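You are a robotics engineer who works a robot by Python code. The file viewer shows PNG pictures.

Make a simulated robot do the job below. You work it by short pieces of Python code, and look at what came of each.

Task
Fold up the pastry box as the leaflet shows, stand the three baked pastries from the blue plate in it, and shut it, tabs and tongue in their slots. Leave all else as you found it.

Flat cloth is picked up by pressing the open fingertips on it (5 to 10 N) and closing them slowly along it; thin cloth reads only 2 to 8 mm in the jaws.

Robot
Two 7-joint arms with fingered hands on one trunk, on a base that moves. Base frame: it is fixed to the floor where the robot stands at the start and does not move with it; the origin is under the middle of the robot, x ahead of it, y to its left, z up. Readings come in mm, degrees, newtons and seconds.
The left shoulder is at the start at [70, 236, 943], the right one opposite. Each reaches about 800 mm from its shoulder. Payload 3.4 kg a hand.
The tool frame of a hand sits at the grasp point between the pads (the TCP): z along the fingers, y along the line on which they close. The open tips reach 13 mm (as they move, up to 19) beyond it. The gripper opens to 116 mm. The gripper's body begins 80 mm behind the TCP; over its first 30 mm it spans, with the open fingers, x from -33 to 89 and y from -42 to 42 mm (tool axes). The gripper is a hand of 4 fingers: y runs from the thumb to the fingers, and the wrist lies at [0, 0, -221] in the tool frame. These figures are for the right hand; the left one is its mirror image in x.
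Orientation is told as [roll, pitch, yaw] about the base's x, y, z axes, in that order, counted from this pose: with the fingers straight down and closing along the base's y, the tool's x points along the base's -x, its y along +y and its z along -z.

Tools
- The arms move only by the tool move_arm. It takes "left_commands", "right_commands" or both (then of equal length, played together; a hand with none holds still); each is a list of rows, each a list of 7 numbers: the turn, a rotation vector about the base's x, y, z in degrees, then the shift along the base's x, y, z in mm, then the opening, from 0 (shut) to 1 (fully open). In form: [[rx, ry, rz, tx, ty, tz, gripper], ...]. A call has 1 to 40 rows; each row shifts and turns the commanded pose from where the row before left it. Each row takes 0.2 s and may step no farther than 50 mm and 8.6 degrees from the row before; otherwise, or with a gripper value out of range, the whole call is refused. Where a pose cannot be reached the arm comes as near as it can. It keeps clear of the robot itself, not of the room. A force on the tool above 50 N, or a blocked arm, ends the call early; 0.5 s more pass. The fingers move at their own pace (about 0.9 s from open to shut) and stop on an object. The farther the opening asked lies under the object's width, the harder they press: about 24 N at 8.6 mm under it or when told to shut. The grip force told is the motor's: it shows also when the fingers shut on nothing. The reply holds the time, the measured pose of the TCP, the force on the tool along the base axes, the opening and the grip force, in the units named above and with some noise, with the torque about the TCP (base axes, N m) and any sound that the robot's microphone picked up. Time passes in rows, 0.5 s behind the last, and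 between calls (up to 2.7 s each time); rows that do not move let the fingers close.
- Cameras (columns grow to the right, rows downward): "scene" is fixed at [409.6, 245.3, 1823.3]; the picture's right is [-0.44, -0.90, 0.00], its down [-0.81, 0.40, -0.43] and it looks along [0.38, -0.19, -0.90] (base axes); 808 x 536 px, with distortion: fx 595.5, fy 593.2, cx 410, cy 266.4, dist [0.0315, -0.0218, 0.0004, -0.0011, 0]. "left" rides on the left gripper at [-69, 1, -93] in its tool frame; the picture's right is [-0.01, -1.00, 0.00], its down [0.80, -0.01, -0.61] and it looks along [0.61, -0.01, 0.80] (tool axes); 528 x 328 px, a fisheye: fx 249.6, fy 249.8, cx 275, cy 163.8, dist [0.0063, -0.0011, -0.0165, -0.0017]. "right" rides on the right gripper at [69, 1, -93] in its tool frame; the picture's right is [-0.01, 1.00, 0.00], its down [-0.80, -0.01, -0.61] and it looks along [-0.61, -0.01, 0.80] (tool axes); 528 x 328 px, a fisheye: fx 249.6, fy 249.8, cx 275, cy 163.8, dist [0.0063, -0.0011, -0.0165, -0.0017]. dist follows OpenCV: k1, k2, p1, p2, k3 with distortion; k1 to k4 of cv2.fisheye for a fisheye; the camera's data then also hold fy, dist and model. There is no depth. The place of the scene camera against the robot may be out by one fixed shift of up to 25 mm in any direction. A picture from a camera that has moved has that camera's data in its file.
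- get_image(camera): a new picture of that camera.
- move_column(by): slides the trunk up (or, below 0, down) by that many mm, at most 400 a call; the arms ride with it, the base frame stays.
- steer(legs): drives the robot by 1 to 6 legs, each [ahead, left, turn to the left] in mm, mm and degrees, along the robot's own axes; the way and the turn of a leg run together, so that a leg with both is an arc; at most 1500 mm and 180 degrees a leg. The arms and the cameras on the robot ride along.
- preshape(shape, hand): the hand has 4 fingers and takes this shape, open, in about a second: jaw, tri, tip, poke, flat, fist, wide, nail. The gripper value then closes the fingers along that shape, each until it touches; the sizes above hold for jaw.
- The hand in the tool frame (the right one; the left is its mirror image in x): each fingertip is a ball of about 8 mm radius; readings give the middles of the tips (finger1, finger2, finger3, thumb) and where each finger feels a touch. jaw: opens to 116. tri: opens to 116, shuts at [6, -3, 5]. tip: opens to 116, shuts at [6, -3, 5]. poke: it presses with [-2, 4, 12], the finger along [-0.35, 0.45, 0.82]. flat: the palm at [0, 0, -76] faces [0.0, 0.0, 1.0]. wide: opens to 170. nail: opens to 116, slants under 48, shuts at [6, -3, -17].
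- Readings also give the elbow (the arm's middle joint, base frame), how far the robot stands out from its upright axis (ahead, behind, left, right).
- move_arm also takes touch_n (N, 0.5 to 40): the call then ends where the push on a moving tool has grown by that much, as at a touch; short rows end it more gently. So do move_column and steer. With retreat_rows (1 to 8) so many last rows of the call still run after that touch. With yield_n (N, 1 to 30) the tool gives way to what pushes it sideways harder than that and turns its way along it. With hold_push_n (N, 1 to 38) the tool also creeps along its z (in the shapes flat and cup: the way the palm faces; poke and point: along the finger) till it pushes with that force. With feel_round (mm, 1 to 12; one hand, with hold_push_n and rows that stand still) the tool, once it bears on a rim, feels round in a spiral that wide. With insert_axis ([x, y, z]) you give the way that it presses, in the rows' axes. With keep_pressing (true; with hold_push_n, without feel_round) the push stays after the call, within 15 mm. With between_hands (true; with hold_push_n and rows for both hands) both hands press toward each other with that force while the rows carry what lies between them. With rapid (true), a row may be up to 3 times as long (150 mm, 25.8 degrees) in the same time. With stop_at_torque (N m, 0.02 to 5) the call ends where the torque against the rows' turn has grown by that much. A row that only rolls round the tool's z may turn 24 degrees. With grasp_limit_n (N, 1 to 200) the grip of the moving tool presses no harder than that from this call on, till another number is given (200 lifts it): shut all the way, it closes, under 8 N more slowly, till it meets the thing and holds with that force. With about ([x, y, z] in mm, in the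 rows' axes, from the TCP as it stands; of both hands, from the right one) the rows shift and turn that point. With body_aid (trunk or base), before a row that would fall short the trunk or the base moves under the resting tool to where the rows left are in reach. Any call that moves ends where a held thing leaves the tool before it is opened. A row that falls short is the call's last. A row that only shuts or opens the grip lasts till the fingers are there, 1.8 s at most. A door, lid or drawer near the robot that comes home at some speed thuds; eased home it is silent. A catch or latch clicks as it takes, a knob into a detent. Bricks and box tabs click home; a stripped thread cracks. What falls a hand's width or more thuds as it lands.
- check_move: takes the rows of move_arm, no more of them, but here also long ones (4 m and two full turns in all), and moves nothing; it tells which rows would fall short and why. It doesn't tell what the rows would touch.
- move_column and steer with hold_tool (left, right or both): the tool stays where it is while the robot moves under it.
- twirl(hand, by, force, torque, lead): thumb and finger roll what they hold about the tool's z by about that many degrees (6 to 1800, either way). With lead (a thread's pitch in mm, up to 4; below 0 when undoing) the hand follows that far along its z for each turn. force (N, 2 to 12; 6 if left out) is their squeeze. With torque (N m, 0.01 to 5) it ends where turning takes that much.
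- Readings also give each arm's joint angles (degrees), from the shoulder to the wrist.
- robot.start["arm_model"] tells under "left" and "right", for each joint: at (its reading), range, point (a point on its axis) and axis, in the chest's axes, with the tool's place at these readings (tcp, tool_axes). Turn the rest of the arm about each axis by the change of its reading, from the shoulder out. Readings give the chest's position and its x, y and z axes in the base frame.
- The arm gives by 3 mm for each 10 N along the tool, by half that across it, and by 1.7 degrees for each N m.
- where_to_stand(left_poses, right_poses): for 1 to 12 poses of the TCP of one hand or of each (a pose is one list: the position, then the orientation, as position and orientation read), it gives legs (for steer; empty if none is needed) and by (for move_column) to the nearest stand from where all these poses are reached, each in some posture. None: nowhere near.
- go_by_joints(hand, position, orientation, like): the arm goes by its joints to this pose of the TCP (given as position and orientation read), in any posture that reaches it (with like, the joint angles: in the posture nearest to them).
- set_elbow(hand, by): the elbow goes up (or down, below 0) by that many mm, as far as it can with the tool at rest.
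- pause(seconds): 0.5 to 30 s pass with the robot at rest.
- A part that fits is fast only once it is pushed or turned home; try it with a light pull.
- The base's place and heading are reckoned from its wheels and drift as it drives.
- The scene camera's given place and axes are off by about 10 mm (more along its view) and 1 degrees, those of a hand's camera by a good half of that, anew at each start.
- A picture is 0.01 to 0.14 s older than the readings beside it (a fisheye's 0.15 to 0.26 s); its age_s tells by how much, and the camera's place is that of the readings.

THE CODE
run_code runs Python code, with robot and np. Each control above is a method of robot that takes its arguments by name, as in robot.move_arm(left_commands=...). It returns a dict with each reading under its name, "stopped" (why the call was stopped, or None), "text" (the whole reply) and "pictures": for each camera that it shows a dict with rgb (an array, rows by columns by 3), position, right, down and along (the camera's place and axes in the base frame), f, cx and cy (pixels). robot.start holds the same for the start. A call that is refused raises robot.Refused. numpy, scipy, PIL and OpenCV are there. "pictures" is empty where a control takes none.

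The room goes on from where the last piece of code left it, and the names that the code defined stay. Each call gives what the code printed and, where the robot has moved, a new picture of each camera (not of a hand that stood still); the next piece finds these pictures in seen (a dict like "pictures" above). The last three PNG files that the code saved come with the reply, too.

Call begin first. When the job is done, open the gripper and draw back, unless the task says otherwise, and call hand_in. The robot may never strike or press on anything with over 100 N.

Request:
begin()

```text
The code runs in /workdir/runs/start0.
t: 0.0
left_position: [489.9, 197.2, 1066.1]
left_orientation: [0.0, 0.1, 0.0]
left_ft_force: [0.6, 0.4, -0.1]
left_ft_torque: [-0.01, -0.01, 0.0]
left_grip_width: 115.9
left_gripper_force: 0.2
left_shape: jaw
left_fingertips: [[-19.7, 66.0, 5.5], [19.3, 66.7, 5.0], [19.1, -66.5, 5.1], [-18.8, -66.5, 4.7]]
left_joint angles: [141.5, 21.4, -115.8, 53.1, -49.2, 115.1, -60.0]
left_elbow: [245.5, 310.5, 1142.4]
right_position: [394.1, -212.4, 1067.2]
right_orientation: [0.0, 0.0, 0.1]
right_ft_force: [-0.3, 0.3, 0.4]
right_ft_torque: [0.01, -0.01, 0.0]
right_grip_width: 116.0
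right_gripper_force: 0.0
right_shape: jaw
right_fingertips: [[19.3, 65.8, 5.3], [-17.8, 66.2, 5.3], [-18.8, -66.0, 4.9], [18.9, -65.8, 4.8]]
right_joint angles: [152.1, 38.3, -111.9, 82.1, 135.0, -115.2, -45.5]
right_elbow: [186.3, -384.2, 1142.8]
trunk travel left (down, up): [-450.0, 490.0]
robot x, y, heading: [-3.1, 1.1, -0.2]
stands out: [584.0, 263.0, 386.0, 460.0]
chest position: [1.5, 0.7, 943.6]
chest axes: [[1.0, 0.0, -0.0025], [0.0, 1.0, 0.0002], [0.0025, -0.0002, 1.0]]
at 0 s; pictures: scene, right, left
```

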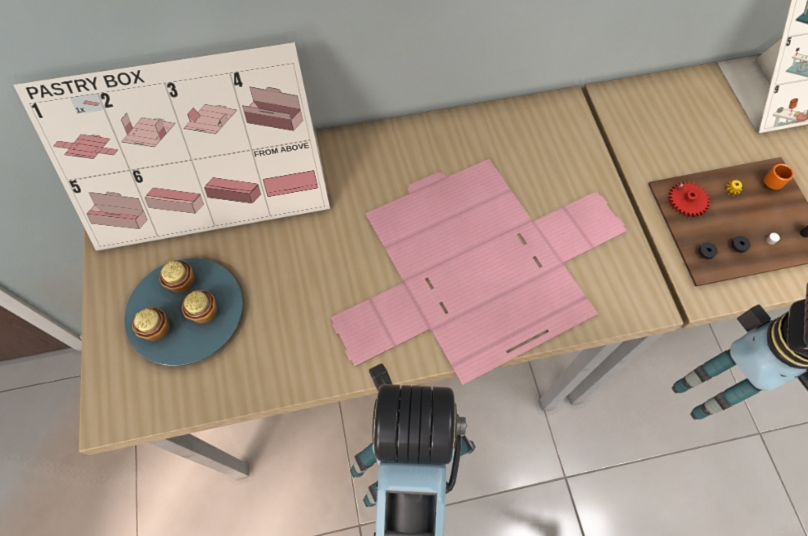

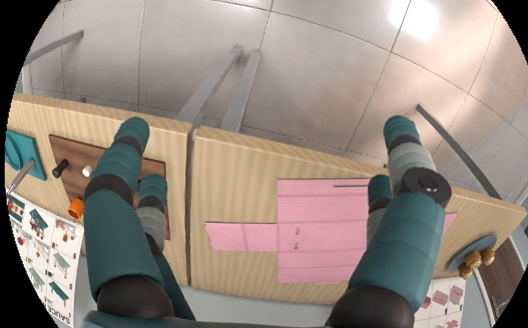

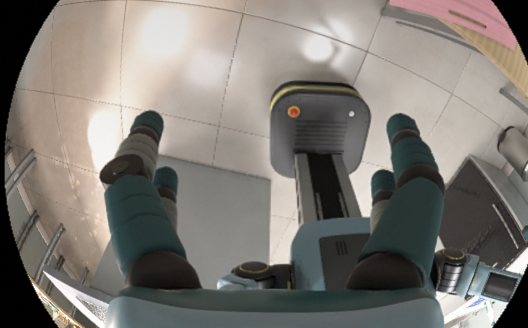

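```python
from PIL import Image
import json
S=robot.start
print(S.keys())
for k,p in S['pictures'].items():
    print(k,{a:(b if a!='rgb' else b.shape) for a,b in p.items()})
def crop(p,box,sc,name):
    im=Image.fromarray(np.asarray(p['rgb']).astype(np.uint8)).crop(box)
    im=im.resize((int(im.width*sc),int(im.height*sc)),Image.LANCZOS); im.save(name)
p=S['pictures']['scene']
crop(p,(10,35,340,255),4.5,'leaf.png')
crop(p,(320,150,640,390),4.5,'box.png')
print(S['arm_model'])
```

```text
dict_keys(['stopped', 'text', 't', 'left_position', 'left_orientation', 'left_ft_force', 'left_ft_torque', 'left_grip_width', 'left_gripper_force', 'left_shape', 'left_fingertips', 'left_joint angles', 'left_elbow', 'right_position', 'right_orientation', 'right_ft_force', 'right_ft_torque', 'right_grip_width', 'right_gripper_force', 'right_shape', 'right_fingertips', 'right_joint angles', 'right_elbow', 'trunk travel left (down, up)', 'robot x, y, heading', 'stands out', 'chest position', 'chest axes', 'pictures', 'arm_model'])
scene {'position': array([ 409.6,  245.3, 1823.3]), 'right': array([-0.4386, -0.8987,  0.    ]), 'down': array([-0.8123,  0.3964, -0.4279]), 'along': array([ 0.3846, -0.1877, -0.9038]), 'f': 595.5, 'cx': 410.0, 'cy': 266.4, 'fy': 593.2, 'dist': array([ 0.0315, -0.0218,  0.0004, -0.0011,  0.    ]), 'model': 'radial', 'age_s': 0.056, 'rgb': (536, 808, 3)}
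right {'position': array([ 324.1, -212.3, 1161.3]), 'right': array([ 7.8e-03,  1.0e+00, -7.0e-04]), 'down': array([ 0.7956, -0.0059,  0.6058]), 'along': array([ 0.6058, -0.0053, -0.7956]), 'f': 249.6, 'cx': 275.0, 'cy': 163.8, 'fy': 249.8, 'dist': array([ 0.0063, -0.0011, -0.0165, -0.0017]), 'model': 'fisheye', 'age_s': 0.207, 'rgb': (328, 528, 3)}
left {'position': array([ 557.5,  198.2, 1159.2]), 'right': array([ 0.0089, -1.    ,  0.0013]), 'down': array([-0.7948, -0.0063,  0.6069]), 'along': array([-0.6068, -0.0065, -0.7949]), 'f': 249.6, 'cx': 275.0, 'cy': 163.8, 'fy': 249.8, 'dist': array([ 0.0063, -0.0011, -0.0165, -0.0017]), 'model': 'fisheye', 'age_s': 0.237, 'rgb': (328, 528, 3)}
{'left': {'at': [141.51, 21.35, -115.79, 53.12, -49.2, 115.14, -60.03], 'range': [[-66.0, 170.0], [-23.0, 147.0], [-147.0, 147.0], [2.0, 144.0], [-164.0, 164.0], [-115.0, 115.0], [-172.0, 172.0]], 'point': [[67.6, 169.4, 0.2], [67.6, 236.3, 0.2], [115.0, 266.2, 60.1], [241.3, 311.9, 199.6], [321.1, 290.8, 258.2], [482.6, 197.5, 346.5], [482.8, 197.5, 291.5]], 'axis': [[0.0, -1.0, 0.0002], [-0.7843, 0.0002, 0.6204], [-0.5778, -0.3643, -0.7304], [0.6079, 0.4051, -0.6829], [-0.7824, 0.4521, -0.4283], [0.4996, 0.8663, 0.0018], [-0.0041, 0.0003, 1.0]], 'slides': [False, False, False, False, False, False, False], 'tcp': [483.5, 197.4, 125.1], 'tool_axes': [[-1.0, 0.0, -0.0041], [0.0, 1.0, -0.0003], [0.0041, -0.0003, -1.0]]}, 'right': {'at': [152.13, 38.34, -111.94, 82.05, 134.98, -115.21, -45.51], 'range': [[-66.0, 170.0], [-23.0, 147.0], [-147.0, 147.0], [2.0, 144.0], [-164.0, 164.0], [-115.0, 115.0], [-172.0, 172.0]], 'point': [[67.6, -169.0, 0.3], [67.6, -235.9, 0.3], [97.6, -286.8, 57.3], [184.6, -384.6, 199.8], [255.0, -343.5, 259.8], [387.8, -212.4, 348.2], [388.0, -212.5, 293.2]], 'axis':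 [[0.0, -1.0, 0.0002], [0.8852, -0.0001, -0.4653], [0.3649, -0.6202, 0.6944], [-0.7132, 0.2932, 0.6367], [0.6431, 0.6349, 0.4282], [0.7013, -0.7129, 0.0036], [0.0043, -0.0008, -1.0]], 'slides': [False, False, False, False, False, False, False], 'tcp': [388.7, -212.6, 126.8], 'tool_axes': [[-1.0, -0.0006, -0.0043], [-0.0006, 1.0, -0.0008], [0.0043, -0.0008, -1.0]]}}
at 0 s; pictures: leaf.png, box.png
```

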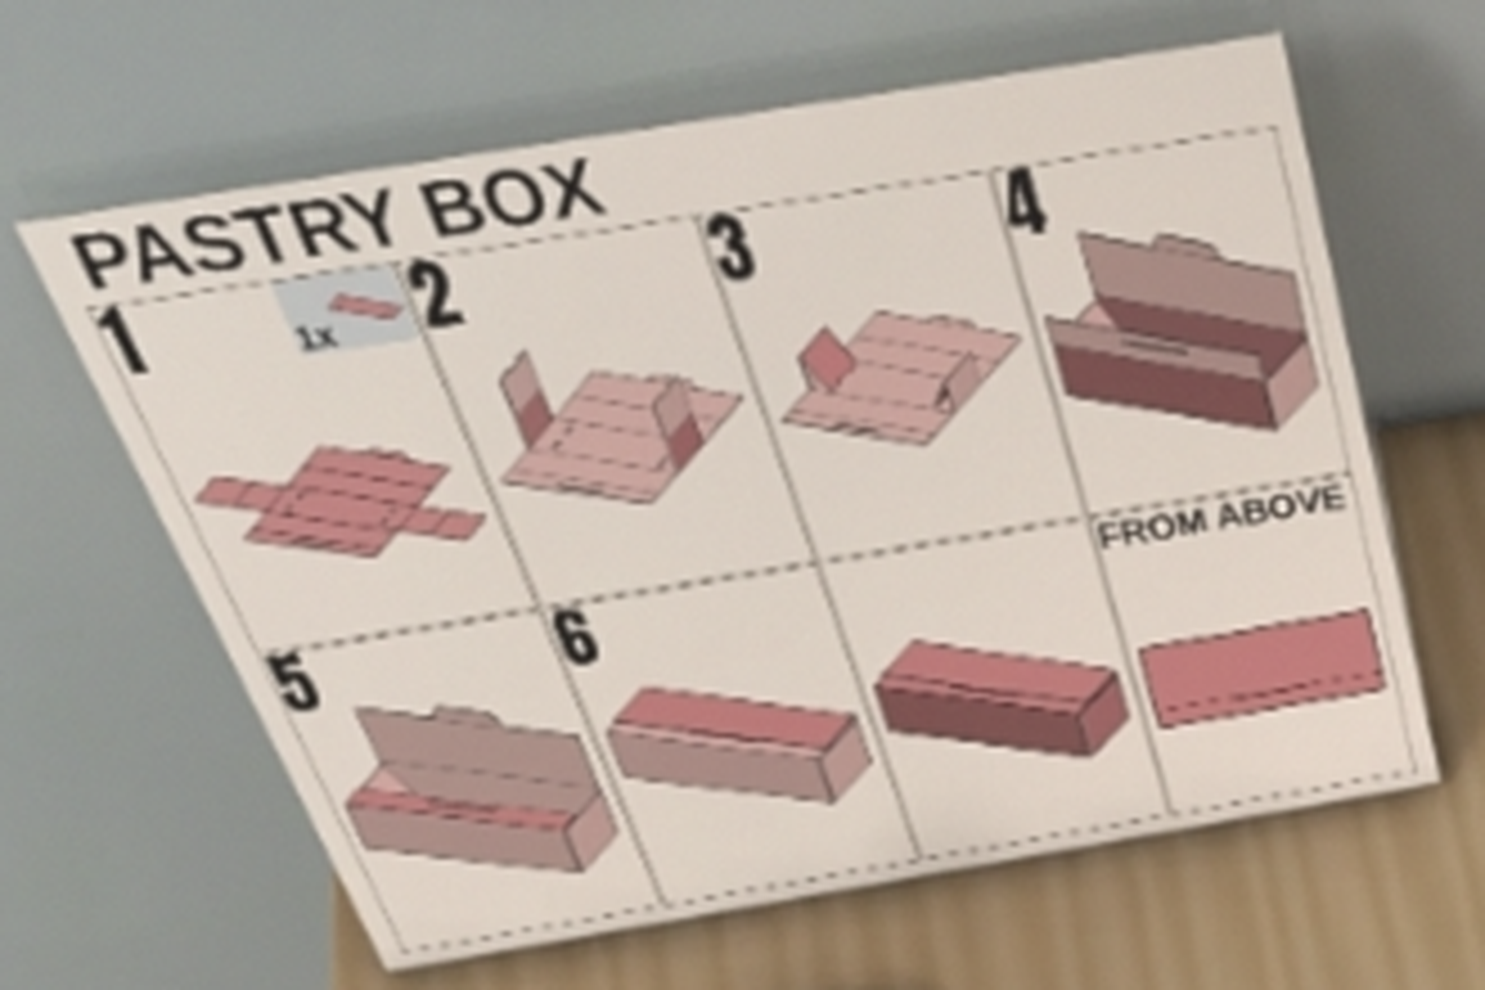

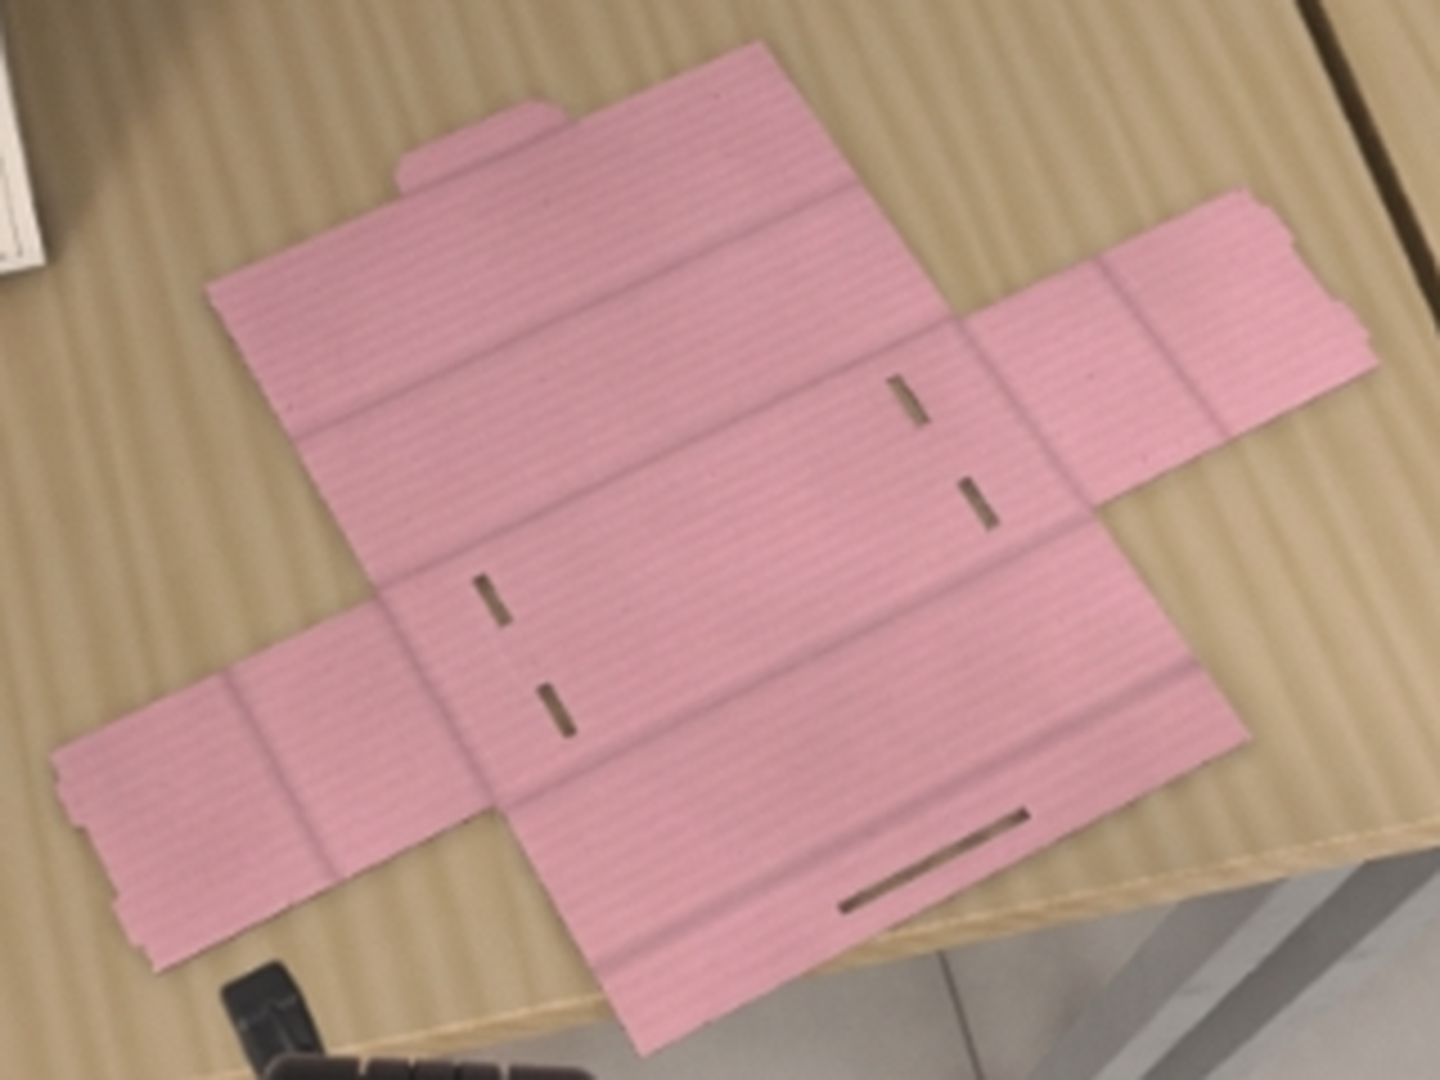

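```python
import cv2
from scipy.spatial.transform import Rotation as Rot
np.set_printoptions(precision=1,suppress=True)
def KD(p):
    return np.array([[p['f'],0,p['cx']],[0,p['fy'],p['cy']],[0,0,1.]]),np.array(p['dist'],float)
def RM(p):
    R=np.array([p['right'],p['down'],p['along']],float).T
    U,_,V=np.linalg.svd(R); return U@V
def ray(p,uv):
    K,D=KD(p); uv=np.array(uv,float).reshape(-1,1,2)
    if p['model']=='fisheye': n=cv2.fisheye.undistortPoints(uv,K,D)
    else: n=cv2.undistortPoints(uv,K,D)
    n=n.reshape(-1,2); d=np.c_[n,np.ones(len(n))]@RM(p).T
    return d/np.linalg.norm(d,axis=1)[:,None]
def onz(p,uv,z):
    d=ray(p,uv); o=np.array(p['position'],float); t=(z-o[2])/d[:,2]; return o+d*t[:,None]
def proj(p,P):
    P=np.array(P,float).reshape(-1,3); c=(P-np.array(p['position']))@RM(p)
    K,D=KD(p)
    if p['model']=='fisheye':
        r=np.hypot(c[:,0],c[:,1])+1e-9; th=np.arctan2(r,c[:,2]); td=th*(1+D[0]*th**2+D[1]*th**4+D[2]*th**6+D[3]*th**8)
        return np.c_[K[0,0]*td*c[:,0]/r+K[0,2],K[1,1]*td*c[:,1]/r+K[1,2]]
    return cv2.projectPoints(c,np.zeros(3),np.zeros(3),K,D)[0].reshape(-1,2)
def tri(obs):
    A=np.zeros((3,3));b=np.zeros(3);L=[]
    for p,uv in obs:
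        d=ray(p,uv)[0];o=np.array(p['position'],float);M=np.eye(3)-np.outer(d,d);A+=M;b+=M@o;L.append((M,o))
    x=np.linalg.solve(A,b); return x,[round(float(np.linalg.norm(M@(x-o))),1) for M,o in L]
ps=S['pictures']['scene'];pr=S['pictures']['right'];pl=S['pictures']['left']
crop(pr,(180,150,480,310),5,'r.png')
c=lambda x,y:(320+x/4.5-0.5,150+y/4.5-0.5)
print(tri([(ps,c(1252,738)),(pr,(277.5,179))]))
print(tri([(ps,c(765,40)),(pr,(279,281))]))
print(tri([(ps,c(1380,362)),(pr,(205,223))]))
print(tri([(ps,c(643,1055)),(pl,(514,38))]))
# rectify leaflet
src=np.float32([[10+18/4.5,35+222/4.5],[10+1280/4.5,35+33/4.5],[10+1440/4.5,35+782/4.5],[10+388/4.5,35+970/4.5]])
H=cv2.getPerspectiveTransform(src,np.float32([[0,0],[1500,0],[1500,1060],[0,1060]]))
Image.fromarray(cv2.warpPerspective(np.asarray(ps['rgb']).astype(np.uint8),H,(1500,1060),flags=cv2.INTER_CUBIC)).save('leaf.png')
```

```text
(array([ 599. , -211.6,  844.2]), [1.6, 1.6])
(array([ 970.6, -205.2,  846.9]), [1.6, 1.6])
(array([ 718.5, -358.3,  842. ]), [2.4, 2.4])
(array([ 557.2,  103.9, 1085.6]), [9.1, 9.1])
at 0 s; pictures: r.png, leaf.png
```

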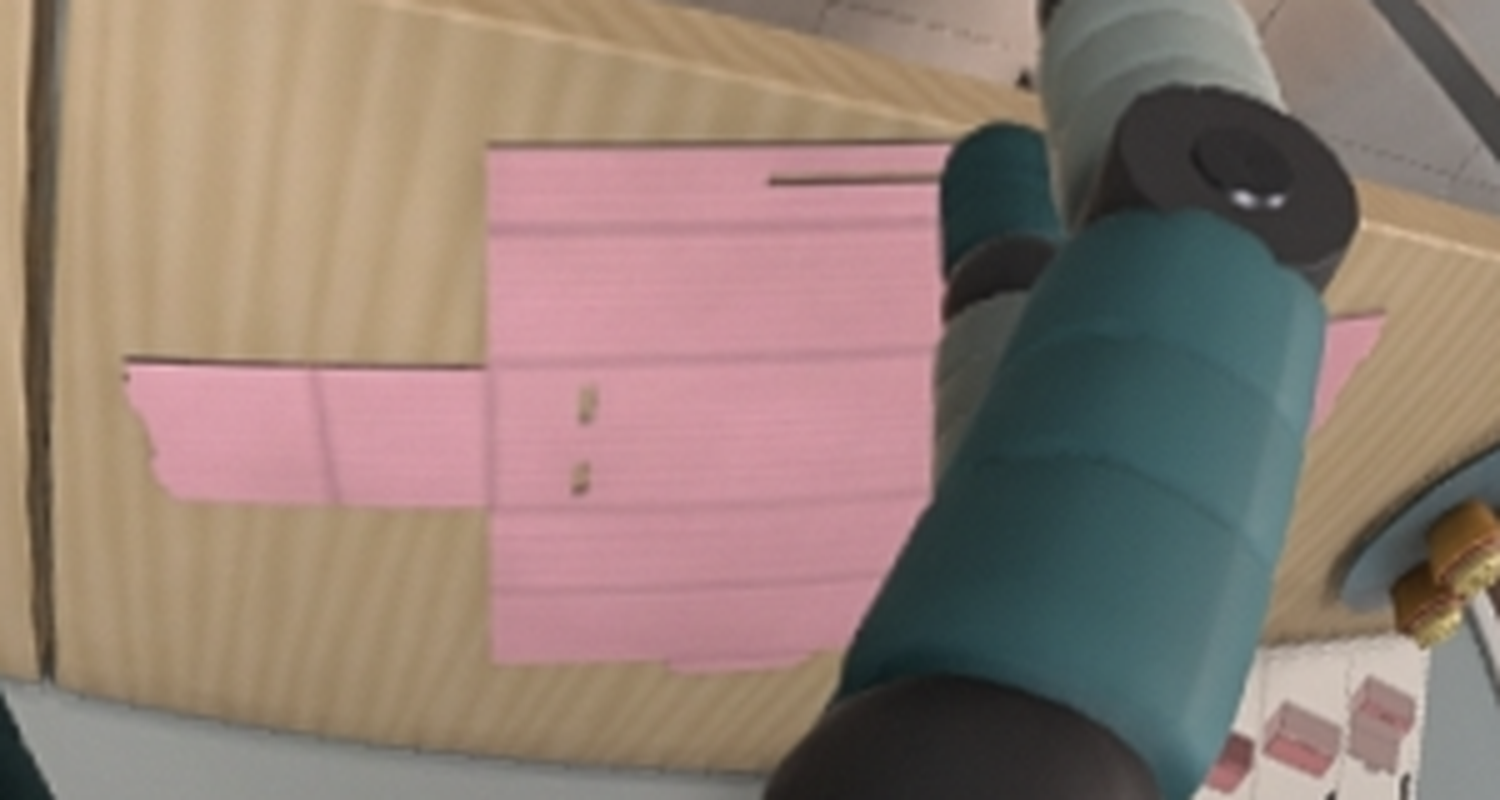

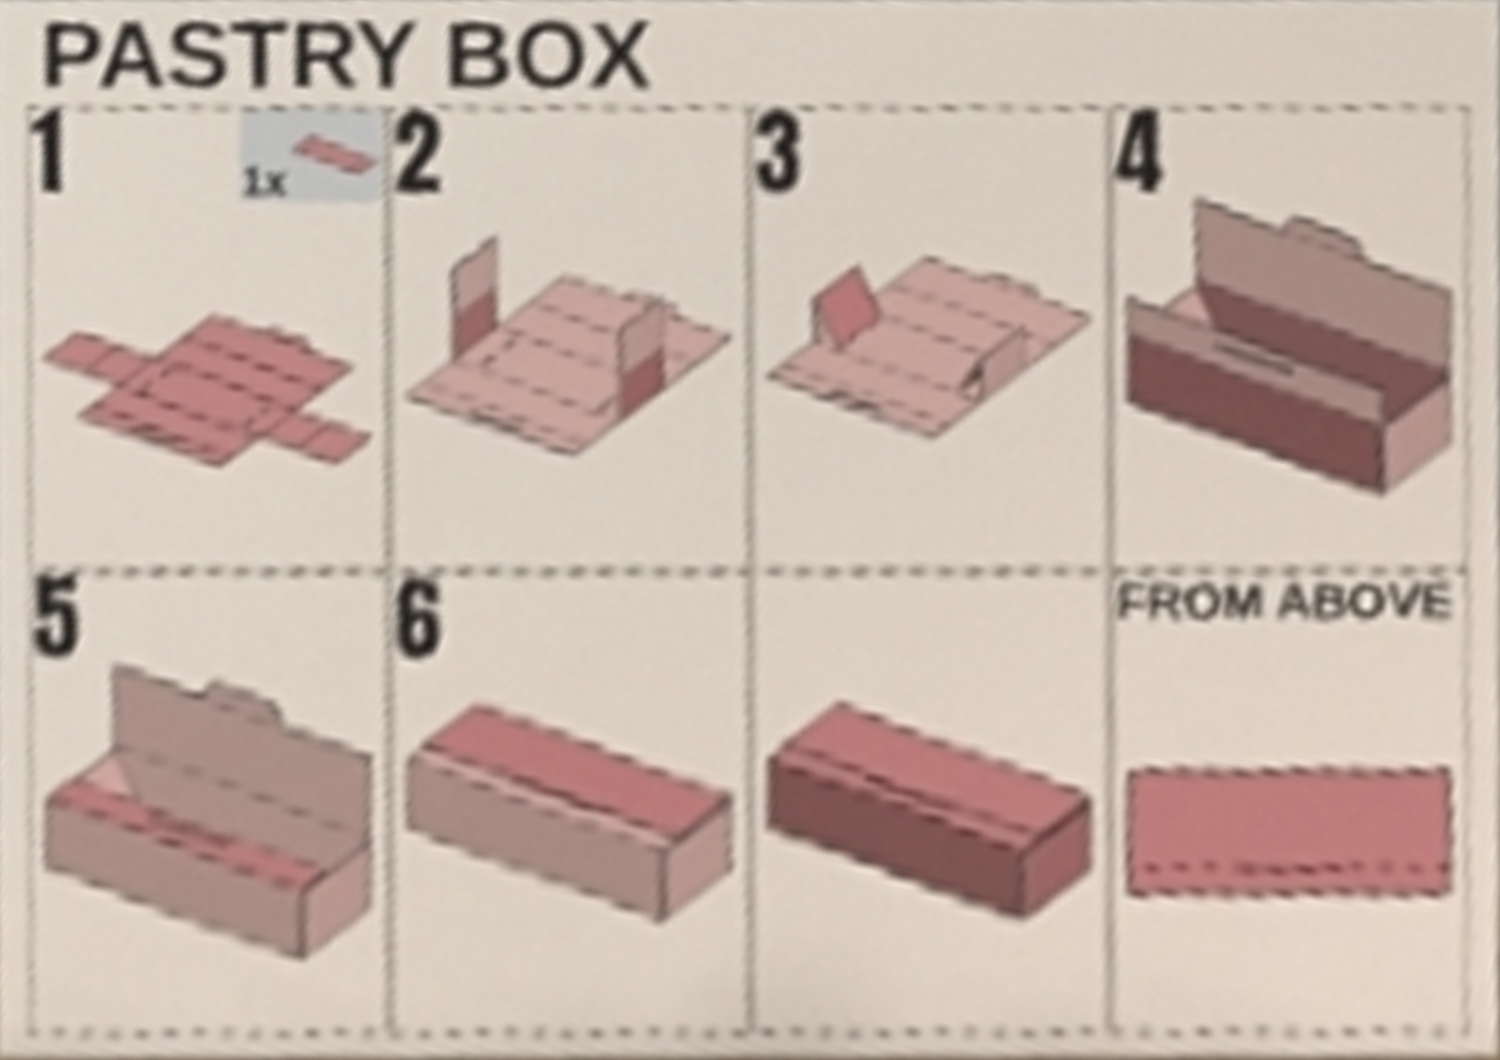

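```python
from PIL import ImageDraw
def topmap(p,z,xr,yr,sc,name=None,grid=50):
    xs=np.arange(xr[1],xr[0],-1/sc); ys=np.arange(yr[1],yr[0],-1/sc)
    Y,X=np.meshgrid(ys,xs); P=np.c_[X.ravel(),Y.ravel(),np.full(X.size,z)]
    uv=proj(p,P).reshape(X.shape+(2,)).astype(np.float32)
    im=Image.fromarray(cv2.remap(np.asarray(p['rgb']).astype(np.uint8),uv[...,0],uv[...,1],cv2.INTER_CUBIC))
    d=ImageDraw.Draw(im,'RGBA')
    if grid:
        for x in np.arange(np.ceil(xr[0]/grid)*grid,xr[1],grid):
            v=(xr[1]-x)*sc; d.line([(0,v),(im.width,v)],fill=(0,0,255,60)); d.text((2,v),str(int(x)),fill=(0,0,255,255))
        for y in np.arange(np.ceil(yr[0]/grid)*grid,yr[1],grid):
            u=(yr[1]-y)*sc; d.line([(u,0),(u,im.height)],fill=(0,0,255,60)); d.text((u+2,2),str(int(y)),fill=(0,0,255,255))
    if name: im.save(name)
    return im
topmap(ps,845,(450,1250),(-550,750),1.2,'top.png')
pts=dict(fr=c(1252,738),fl=c(643,1055),br=c(765,40),bl=c(205,288),f_fr=c(1092,508),f_fl=c(498,808),f_br=c(955,318),f_bl=c(378,592),
 lipr=c(1197,658),lipl=c(598,975),lidr=c(860,182),lidl=c(294,442),wr_f=c(1230,438),wr_b=c(1098,258),wr_ef=c(1380,362),wr_eb=c(1243,188),
 wl_f=c(342,880),wl_b=c(226,672),wl_ef=c(156,972),wl_eb=c(50,755),s1=c(492,600),s2=c(557,710),s3=c(908,400),s4=c(978,503),
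 sl=c(840,910),sr=c(1028,813),tl=c(402,198),tr=c(575,122),tt=c(470,125),tab=c(1283,222),
 p1=(176,270),p2=(198,302),p3=(149,319),edge1=(80,452),edge2=(681,327))
for k,v in pts.items(): print(k,onz(ps,v,845)[0])
```

```text
fr [ 599.8 -212.7  845. ]
fl [593.  59. 845.]
br [ 970.8 -204.4  845. ]
bl [963.4  69.9 845. ]
f_fr [ 711.6 -210.5  845. ]
f_fl [702.3  63.6 845. ]
f_br [ 812.2 -206.6  845. ]
f_bl [804.7  65.5 845. ]
lipr [ 637.5 -212.2  845. ]
lipl [627.1  59.8 845. ]
lidr [ 888.1 -204.8  845. ]
lidl [880.6  67.1 845. ]
wr_f [ 714.1 -278.3  845. ]
wr_b [ 810.9 -276.1  845. ]
wr_ef [ 716.8 -353.8  845. ]
wr_eb [ 813.4 -350.5  845. ]
wl_f [702.5 129.9 845. ]
wl_b [799.8 134.2 845. ]
wl_ef [700.6 207.7 845. ]
wl_eb [798.  209.8 845. ]
s1 [781.6  26.1 845. ]
s2 [728.4  24.6 845. ]
s3 [ 787.1 -169.1  845. ]
s4 [ 733.7 -170.3  845. ]
sl [609.4 -34.2 845. ]
sr [ 611.4 -118.4  845. ]
tl [967.2 -24.4 845. ]
tr [ 969.2 -109.   845. ]
tt [987.9 -67.3 845. ]
tab [ 791.5 -356.2  845. ]
p1 [1004.4  424.3  845. ]
p2 [926.9 407.8 845. ]
p3 [933.3 493.  845. ]
edge1 [762.2 648.8 845. ]
edge2 [ 516.3 -327.5  845. ]
at 0 s; pictures: top.png
```

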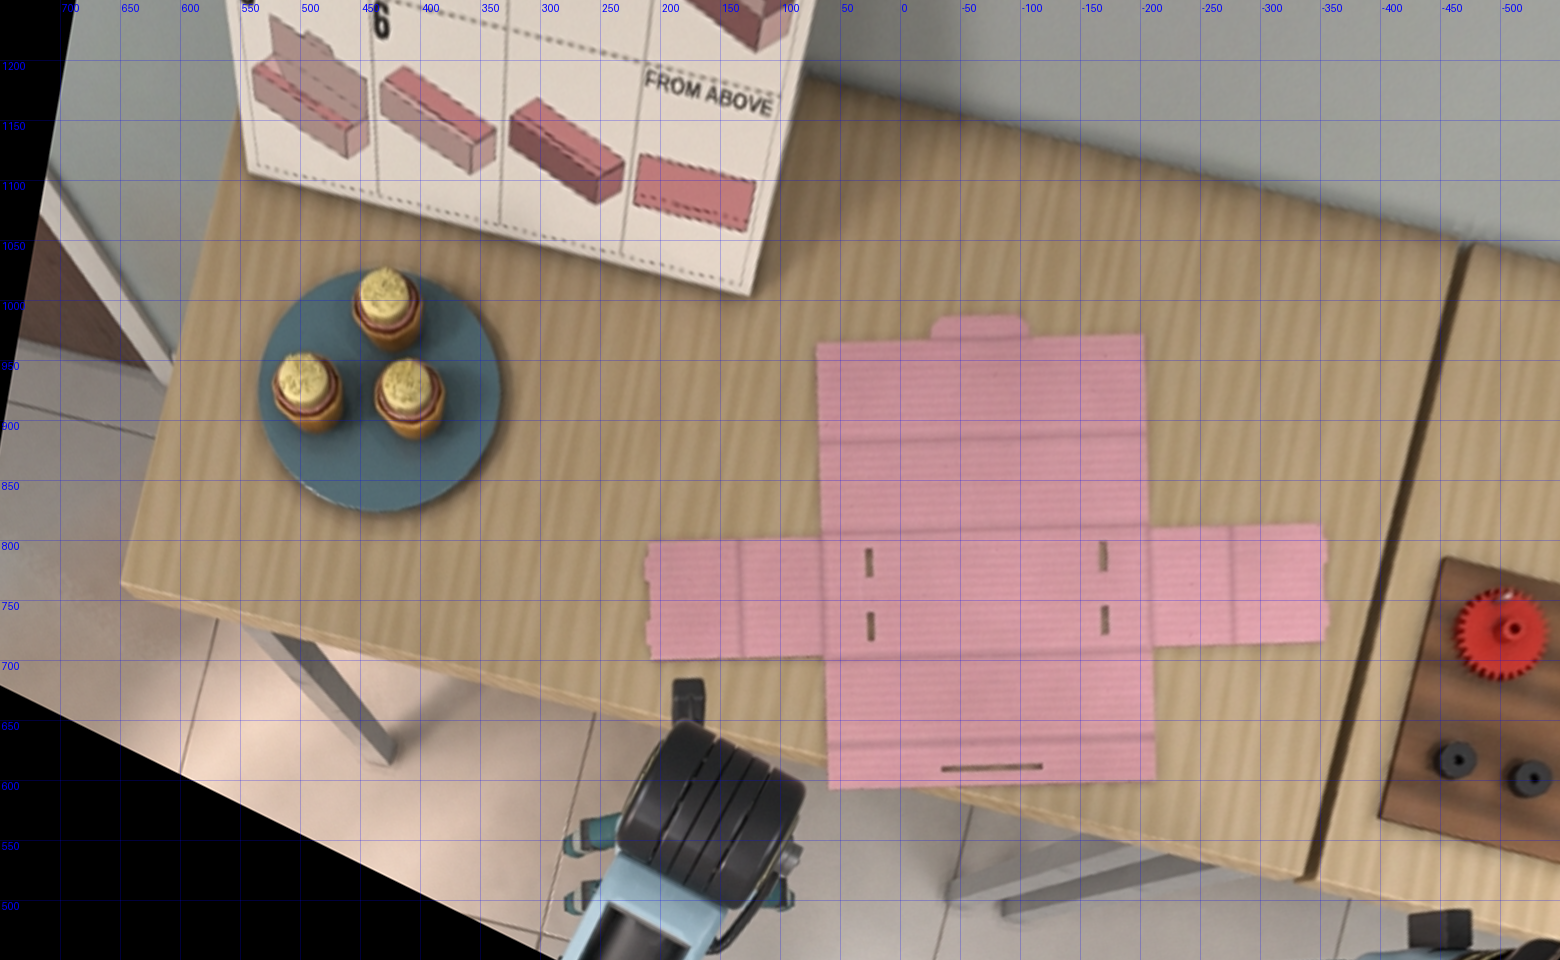

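```python
print('legs feet',onz(ps,[(245,475),(545,408),(572,402)],0))
for z in (150,250,350): print('base',z,onz(pl,[(320,82),(272,97),(368,100),(275,175),(365,175)],z))
print('legs r',onz(pr,[(238,48),(256,52),(418,106)],0))
crop(pl,(200,50,528,328),4,'l.png')
crop(ps,(640,270,808,440),6,'h.png')
crop(ps,(110,245,260,375),7,'p.png')
print([m for m in dir(robot) if not m.startswith('_')])
```

```text
legs feet [[ 792.9  588.2    0. ]
 [ 576.5 -292.5    0. ]
 [ 556.2 -376.     0. ]]
base 150 [[ 223.2    3.7  150. ]
 [ 148.7  206.1  150. ]
 [ 152.5 -226.7  150. ]
 [-287.2  189.3  150. ]
 [-286.8 -307.5  150. ]]
base 250 [[ 256.3   22.9  250. ]
 [ 189.2  205.4  250. ]
 [ 192.6 -184.6  250. ]
 [-203.5  190.2  250. ]
 [-203.1 -257.4  250. ]]
base 350 [[ 289.4   42.2  350. ]
 [ 229.7  204.6  350. ]
 [ 232.8 -142.5  350. ]
 [-119.8  191.1  350. ]
 [-119.4 -207.3  350. ]]
legs r [[ 539.5 -384.6    0. ]
 [ 562.3 -302.3    0. ]
 [ 809.   581.5    0. ]]
['Refused', 'start']
at 0 s; pictures: l.png, h.png, p.png
```

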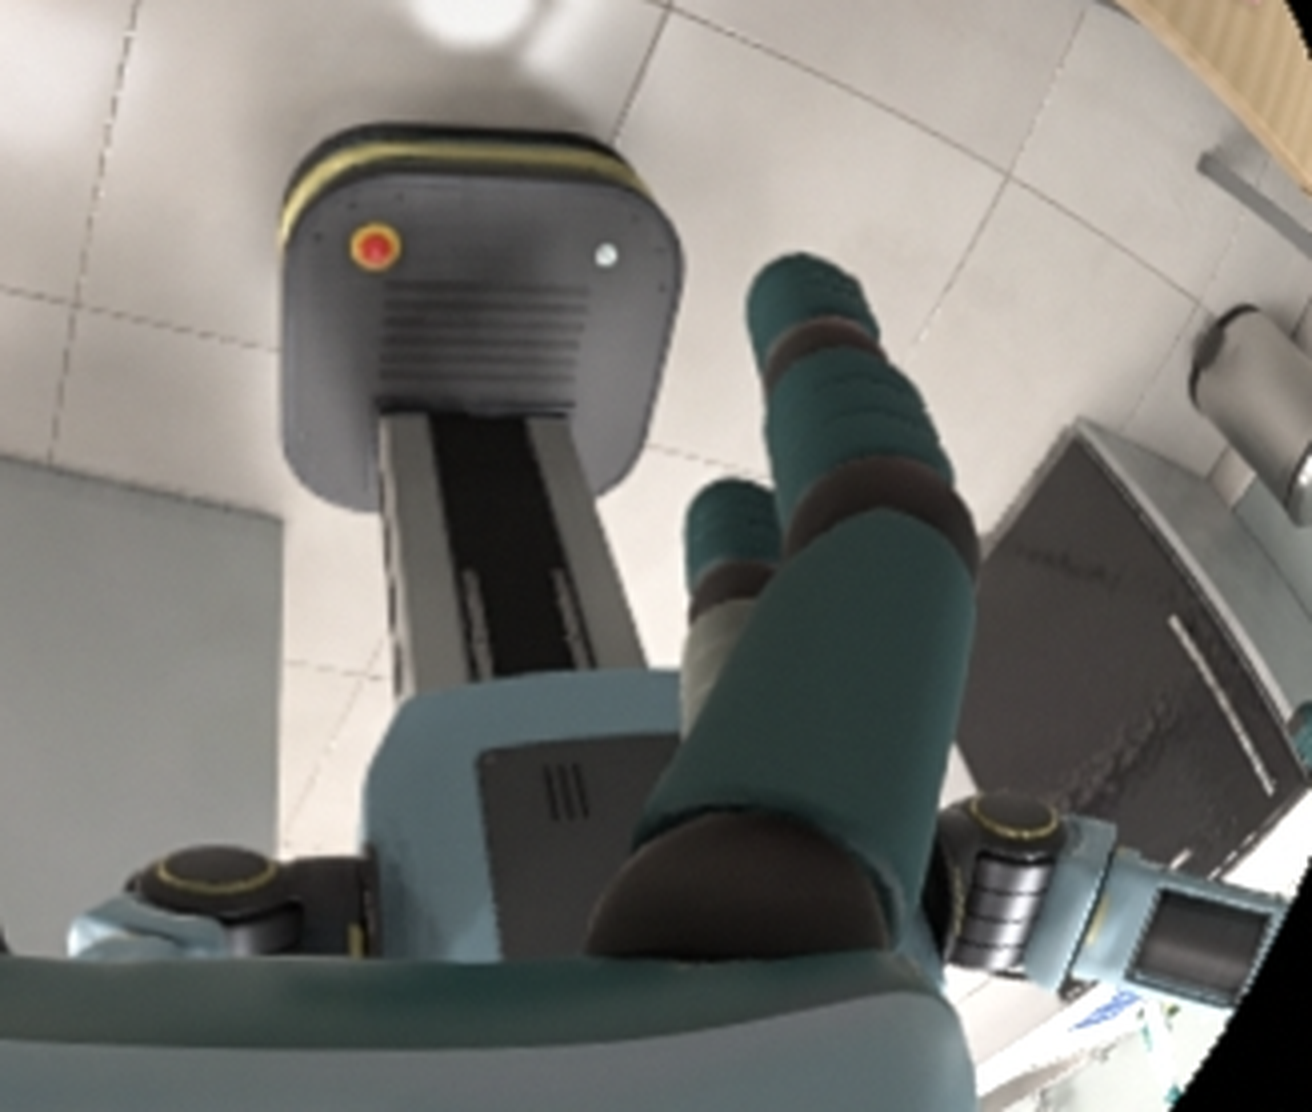

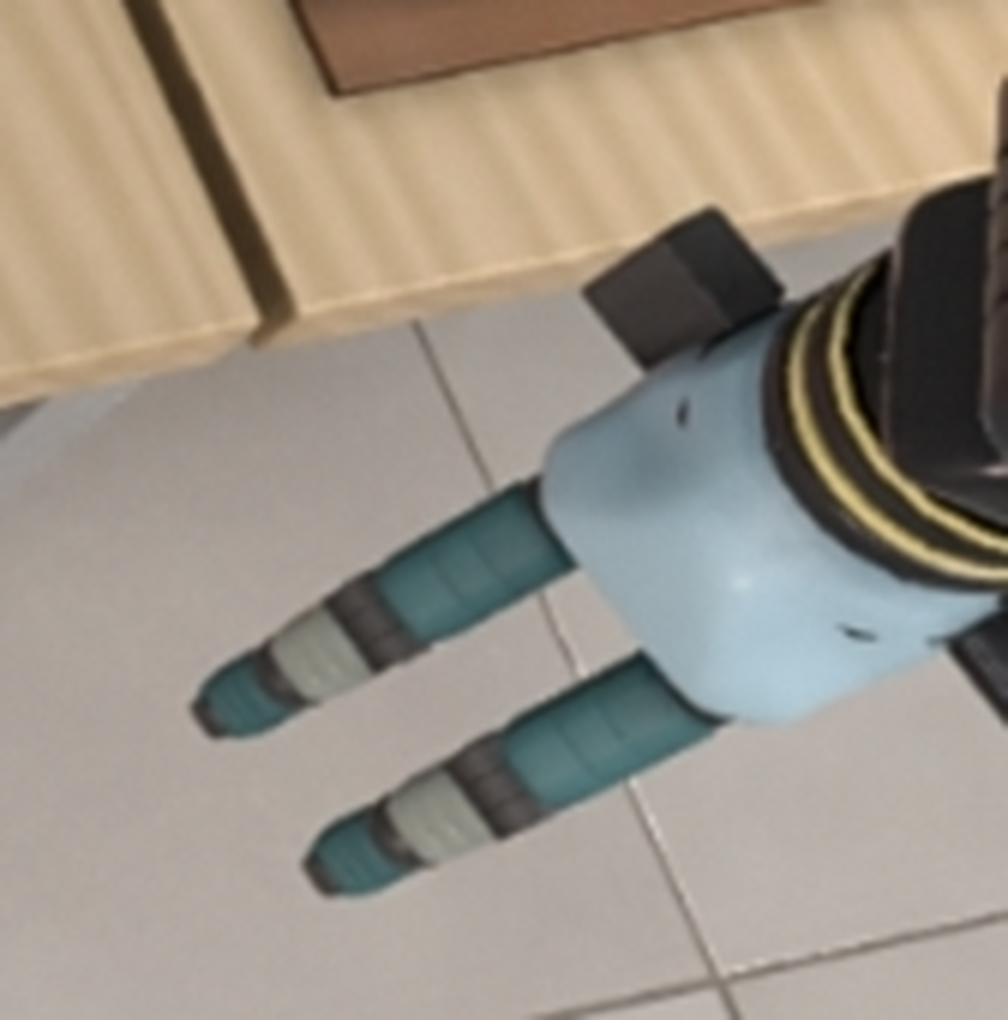

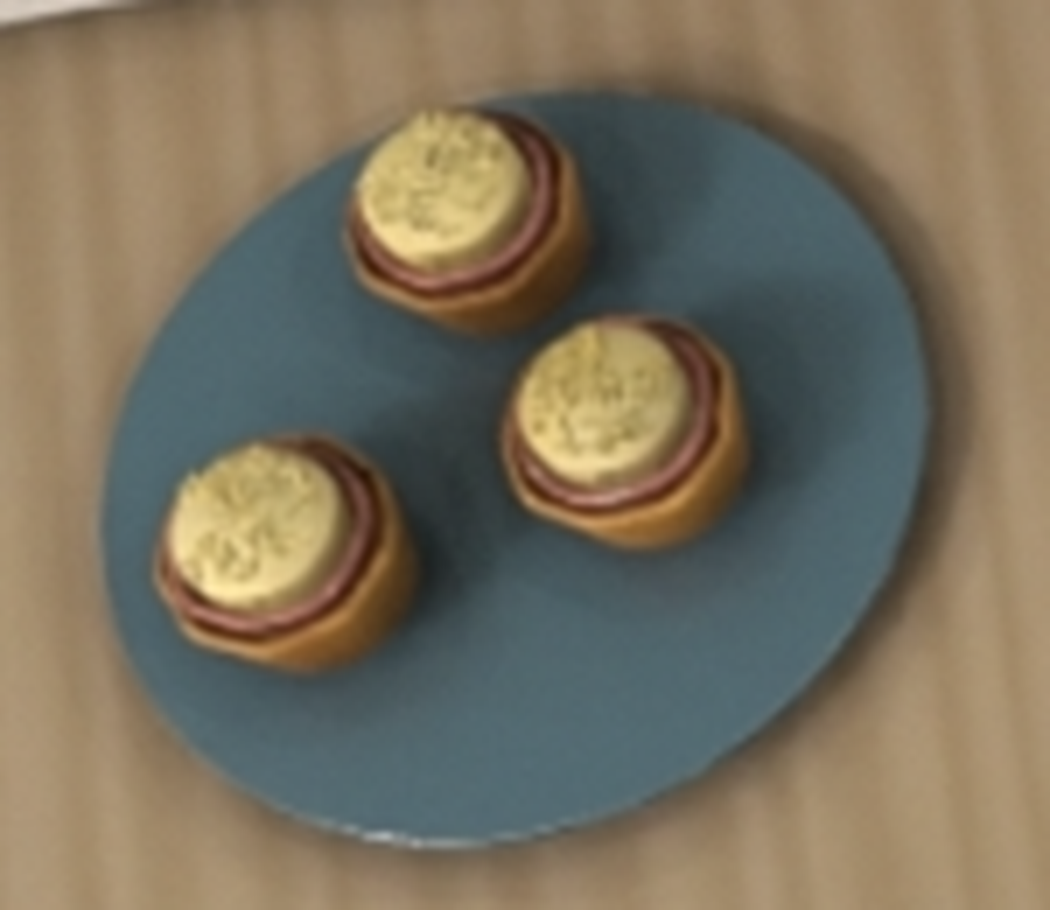

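```python
R0=np.diag([-1.,1,-1])
def o2R(o): return Rot.from_euler('xyz',o,degrees=True).as_matrix()@R0
def R2o(R): return Rot.from_matrix(R@R0).as_euler('xyz',degrees=True)
def rv(v): return Rot.from_rotvec(np.array(v,float),degrees=True).as_matrix()
ST={'r':S,'grip':{'left':1.0,'right':1.0}}
PICS={}
def upd(r):
    ST['r']={**ST['r'],**r}
    for k,p in (r.get('pictures') or {}).items(): PICS[k]=p
    return r
def pos(h): return np.array(ST['r'][h+'_position'],float)
def ori(h): return o2R(ST['r'][h+'_orientation'])
def tips(h): return pos(h)+np.array(ST['r'][h+'_fingertips'])@ori(h).T
BASEK=set(S.keys())
def rep(r=None,hands=('left','right')):
    r=r or ST['r']
    if r.get('stopped'): print('STOP:',r['stopped'])
    for h in hands:
        if h+'_position' in r: print(h[0].upper(),r[h+'_position'],r[h+'_orientation'],'F',r.get(h+'_ft_force'),'w',r.get(h+'_grip_width'),'gf',r.get(h+'_gripper_force'))
    for k in r:
        if k not in BASEK: print('  ',k,r[k])
r=upd(robot.move_column(by=280)); print(r['text'])
r=upd(robot.steer(legs=[[210,-65,0]])); print(r['text'])
```

```text
t: 4.0
left_position: [489.8, 196.6, 1345.2]
left_orientation: [0.0, 0.1, 0.0]
left_ft_force: [-0.5, -0.7, -0.4]
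left_ft_torque: [0.02, -0.01, 0.02]
left_grip_width: 115.9
left_gripper_force: 0.0
left_shape: jaw
left_fingertips: [[-19.7, 66.0, 5.5], [19.3, 66.7, 5.0], [19.1, -66.5, 5.1], [-18.8, -66.5, 4.7]]
left_joint angles: [141.5, 21.1, -115.7, 52.6, -49.2, 115.5, -60.2]
left_elbow: [243.0, 310.1, 1421.3]
right_position: [394.3, -214.5, 1348.2]
right_orientation: [0.0, 0.1, 0.1]
right_ft_force: [0.3, 0.4, -0.1]
right_ft_torque: [-0.01, 0.0, -0.01]
right_grip_width: 116.0
right_gripper_force: 0.0
right_shape: jaw
right_fingertips: [[19.3, 65.8, 5.3], [-17.8, 66.2, 5.3], [-18.8, -66.0, 4.9], [18.9, -65.8, 4.8]]
right_joint angles: [152.3, 38.1, -112.1, 81.6, 135.2, -115.4, -45.7]
right_elbow: [185.1, -386.0, 1421.4]
trunk travel left (down, up): [-730.0, 210.0]
robot x, y, heading: [-3.1, 1.1, -0.2]
stands out: [585.0, 263.0, 385.0, 459.0]
chest position: [3.2, 0.4, 1221.7]
chest axes: [[1.0, 0.0, -0.0027], [0.0, 1.0, 0.0002], [0.0027, -0.0002, 1.0]]
t: 6.7
left_position: [700.1, 132.5, 1346.2]
left_orientation: [0.0, 0.1, 0.0]
left_ft_force: [0.0, -0.3, 0.0]
left_ft_torque: [-0.02, -0.02, 0.01]
left_grip_width: 115.9
left_gripper_force: 0.1
left_shape: jaw
left_fingertips: [[-19.7, 66.0, 5.5], [19.3, 66.7, 5.0], [19.1, -66.5, 5.1], [-18.8, -66.5, 4.7]]
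left_joint angles: [141.5, 21.1, -115.7, 52.5, -49.2, 115.5, -60.2]
left_elbow: [455.6, 247.0, 1422.4]
right_position: [604.7, -277.3, 1348.5]
right_orientation: [0.0, 0.0, 0.2]
right_ft_force: [0.4, 0.4, 0.7]
right_ft_torque: [-0.01, 0.01, 0.02]
right_grip_width: 116.0
right_gripper_force: 0.0
right_shape: jaw
right_fingertips: [[19.3, 65.8, 5.3], [-17.8, 66.2, 5.3], [-18.8, -66.0, 4.9], [18.9, -65.8, 4.8]]
right_joint angles: [152.3, 38.1, -112.1, 81.6, 135.2, -115.4, -45.7]
right_elbow: [399.0, -450.1, 1420.1]
trunk travel left (down, up): [-728.0, 212.0]
robot x, y, heading: [210.3, -62.9, 0.0]
stands out: [584.0, 263.0, 385.0, 459.0]
chest position: [213.0, -64.5, 1222.2]
chest axes: [[1.0, 0.0002, -0.0019], [-0.0002, 1.0, 0.0], [0.0019, 0.0, 1.0]]
at 7 s; pictures: scene, right, left
```

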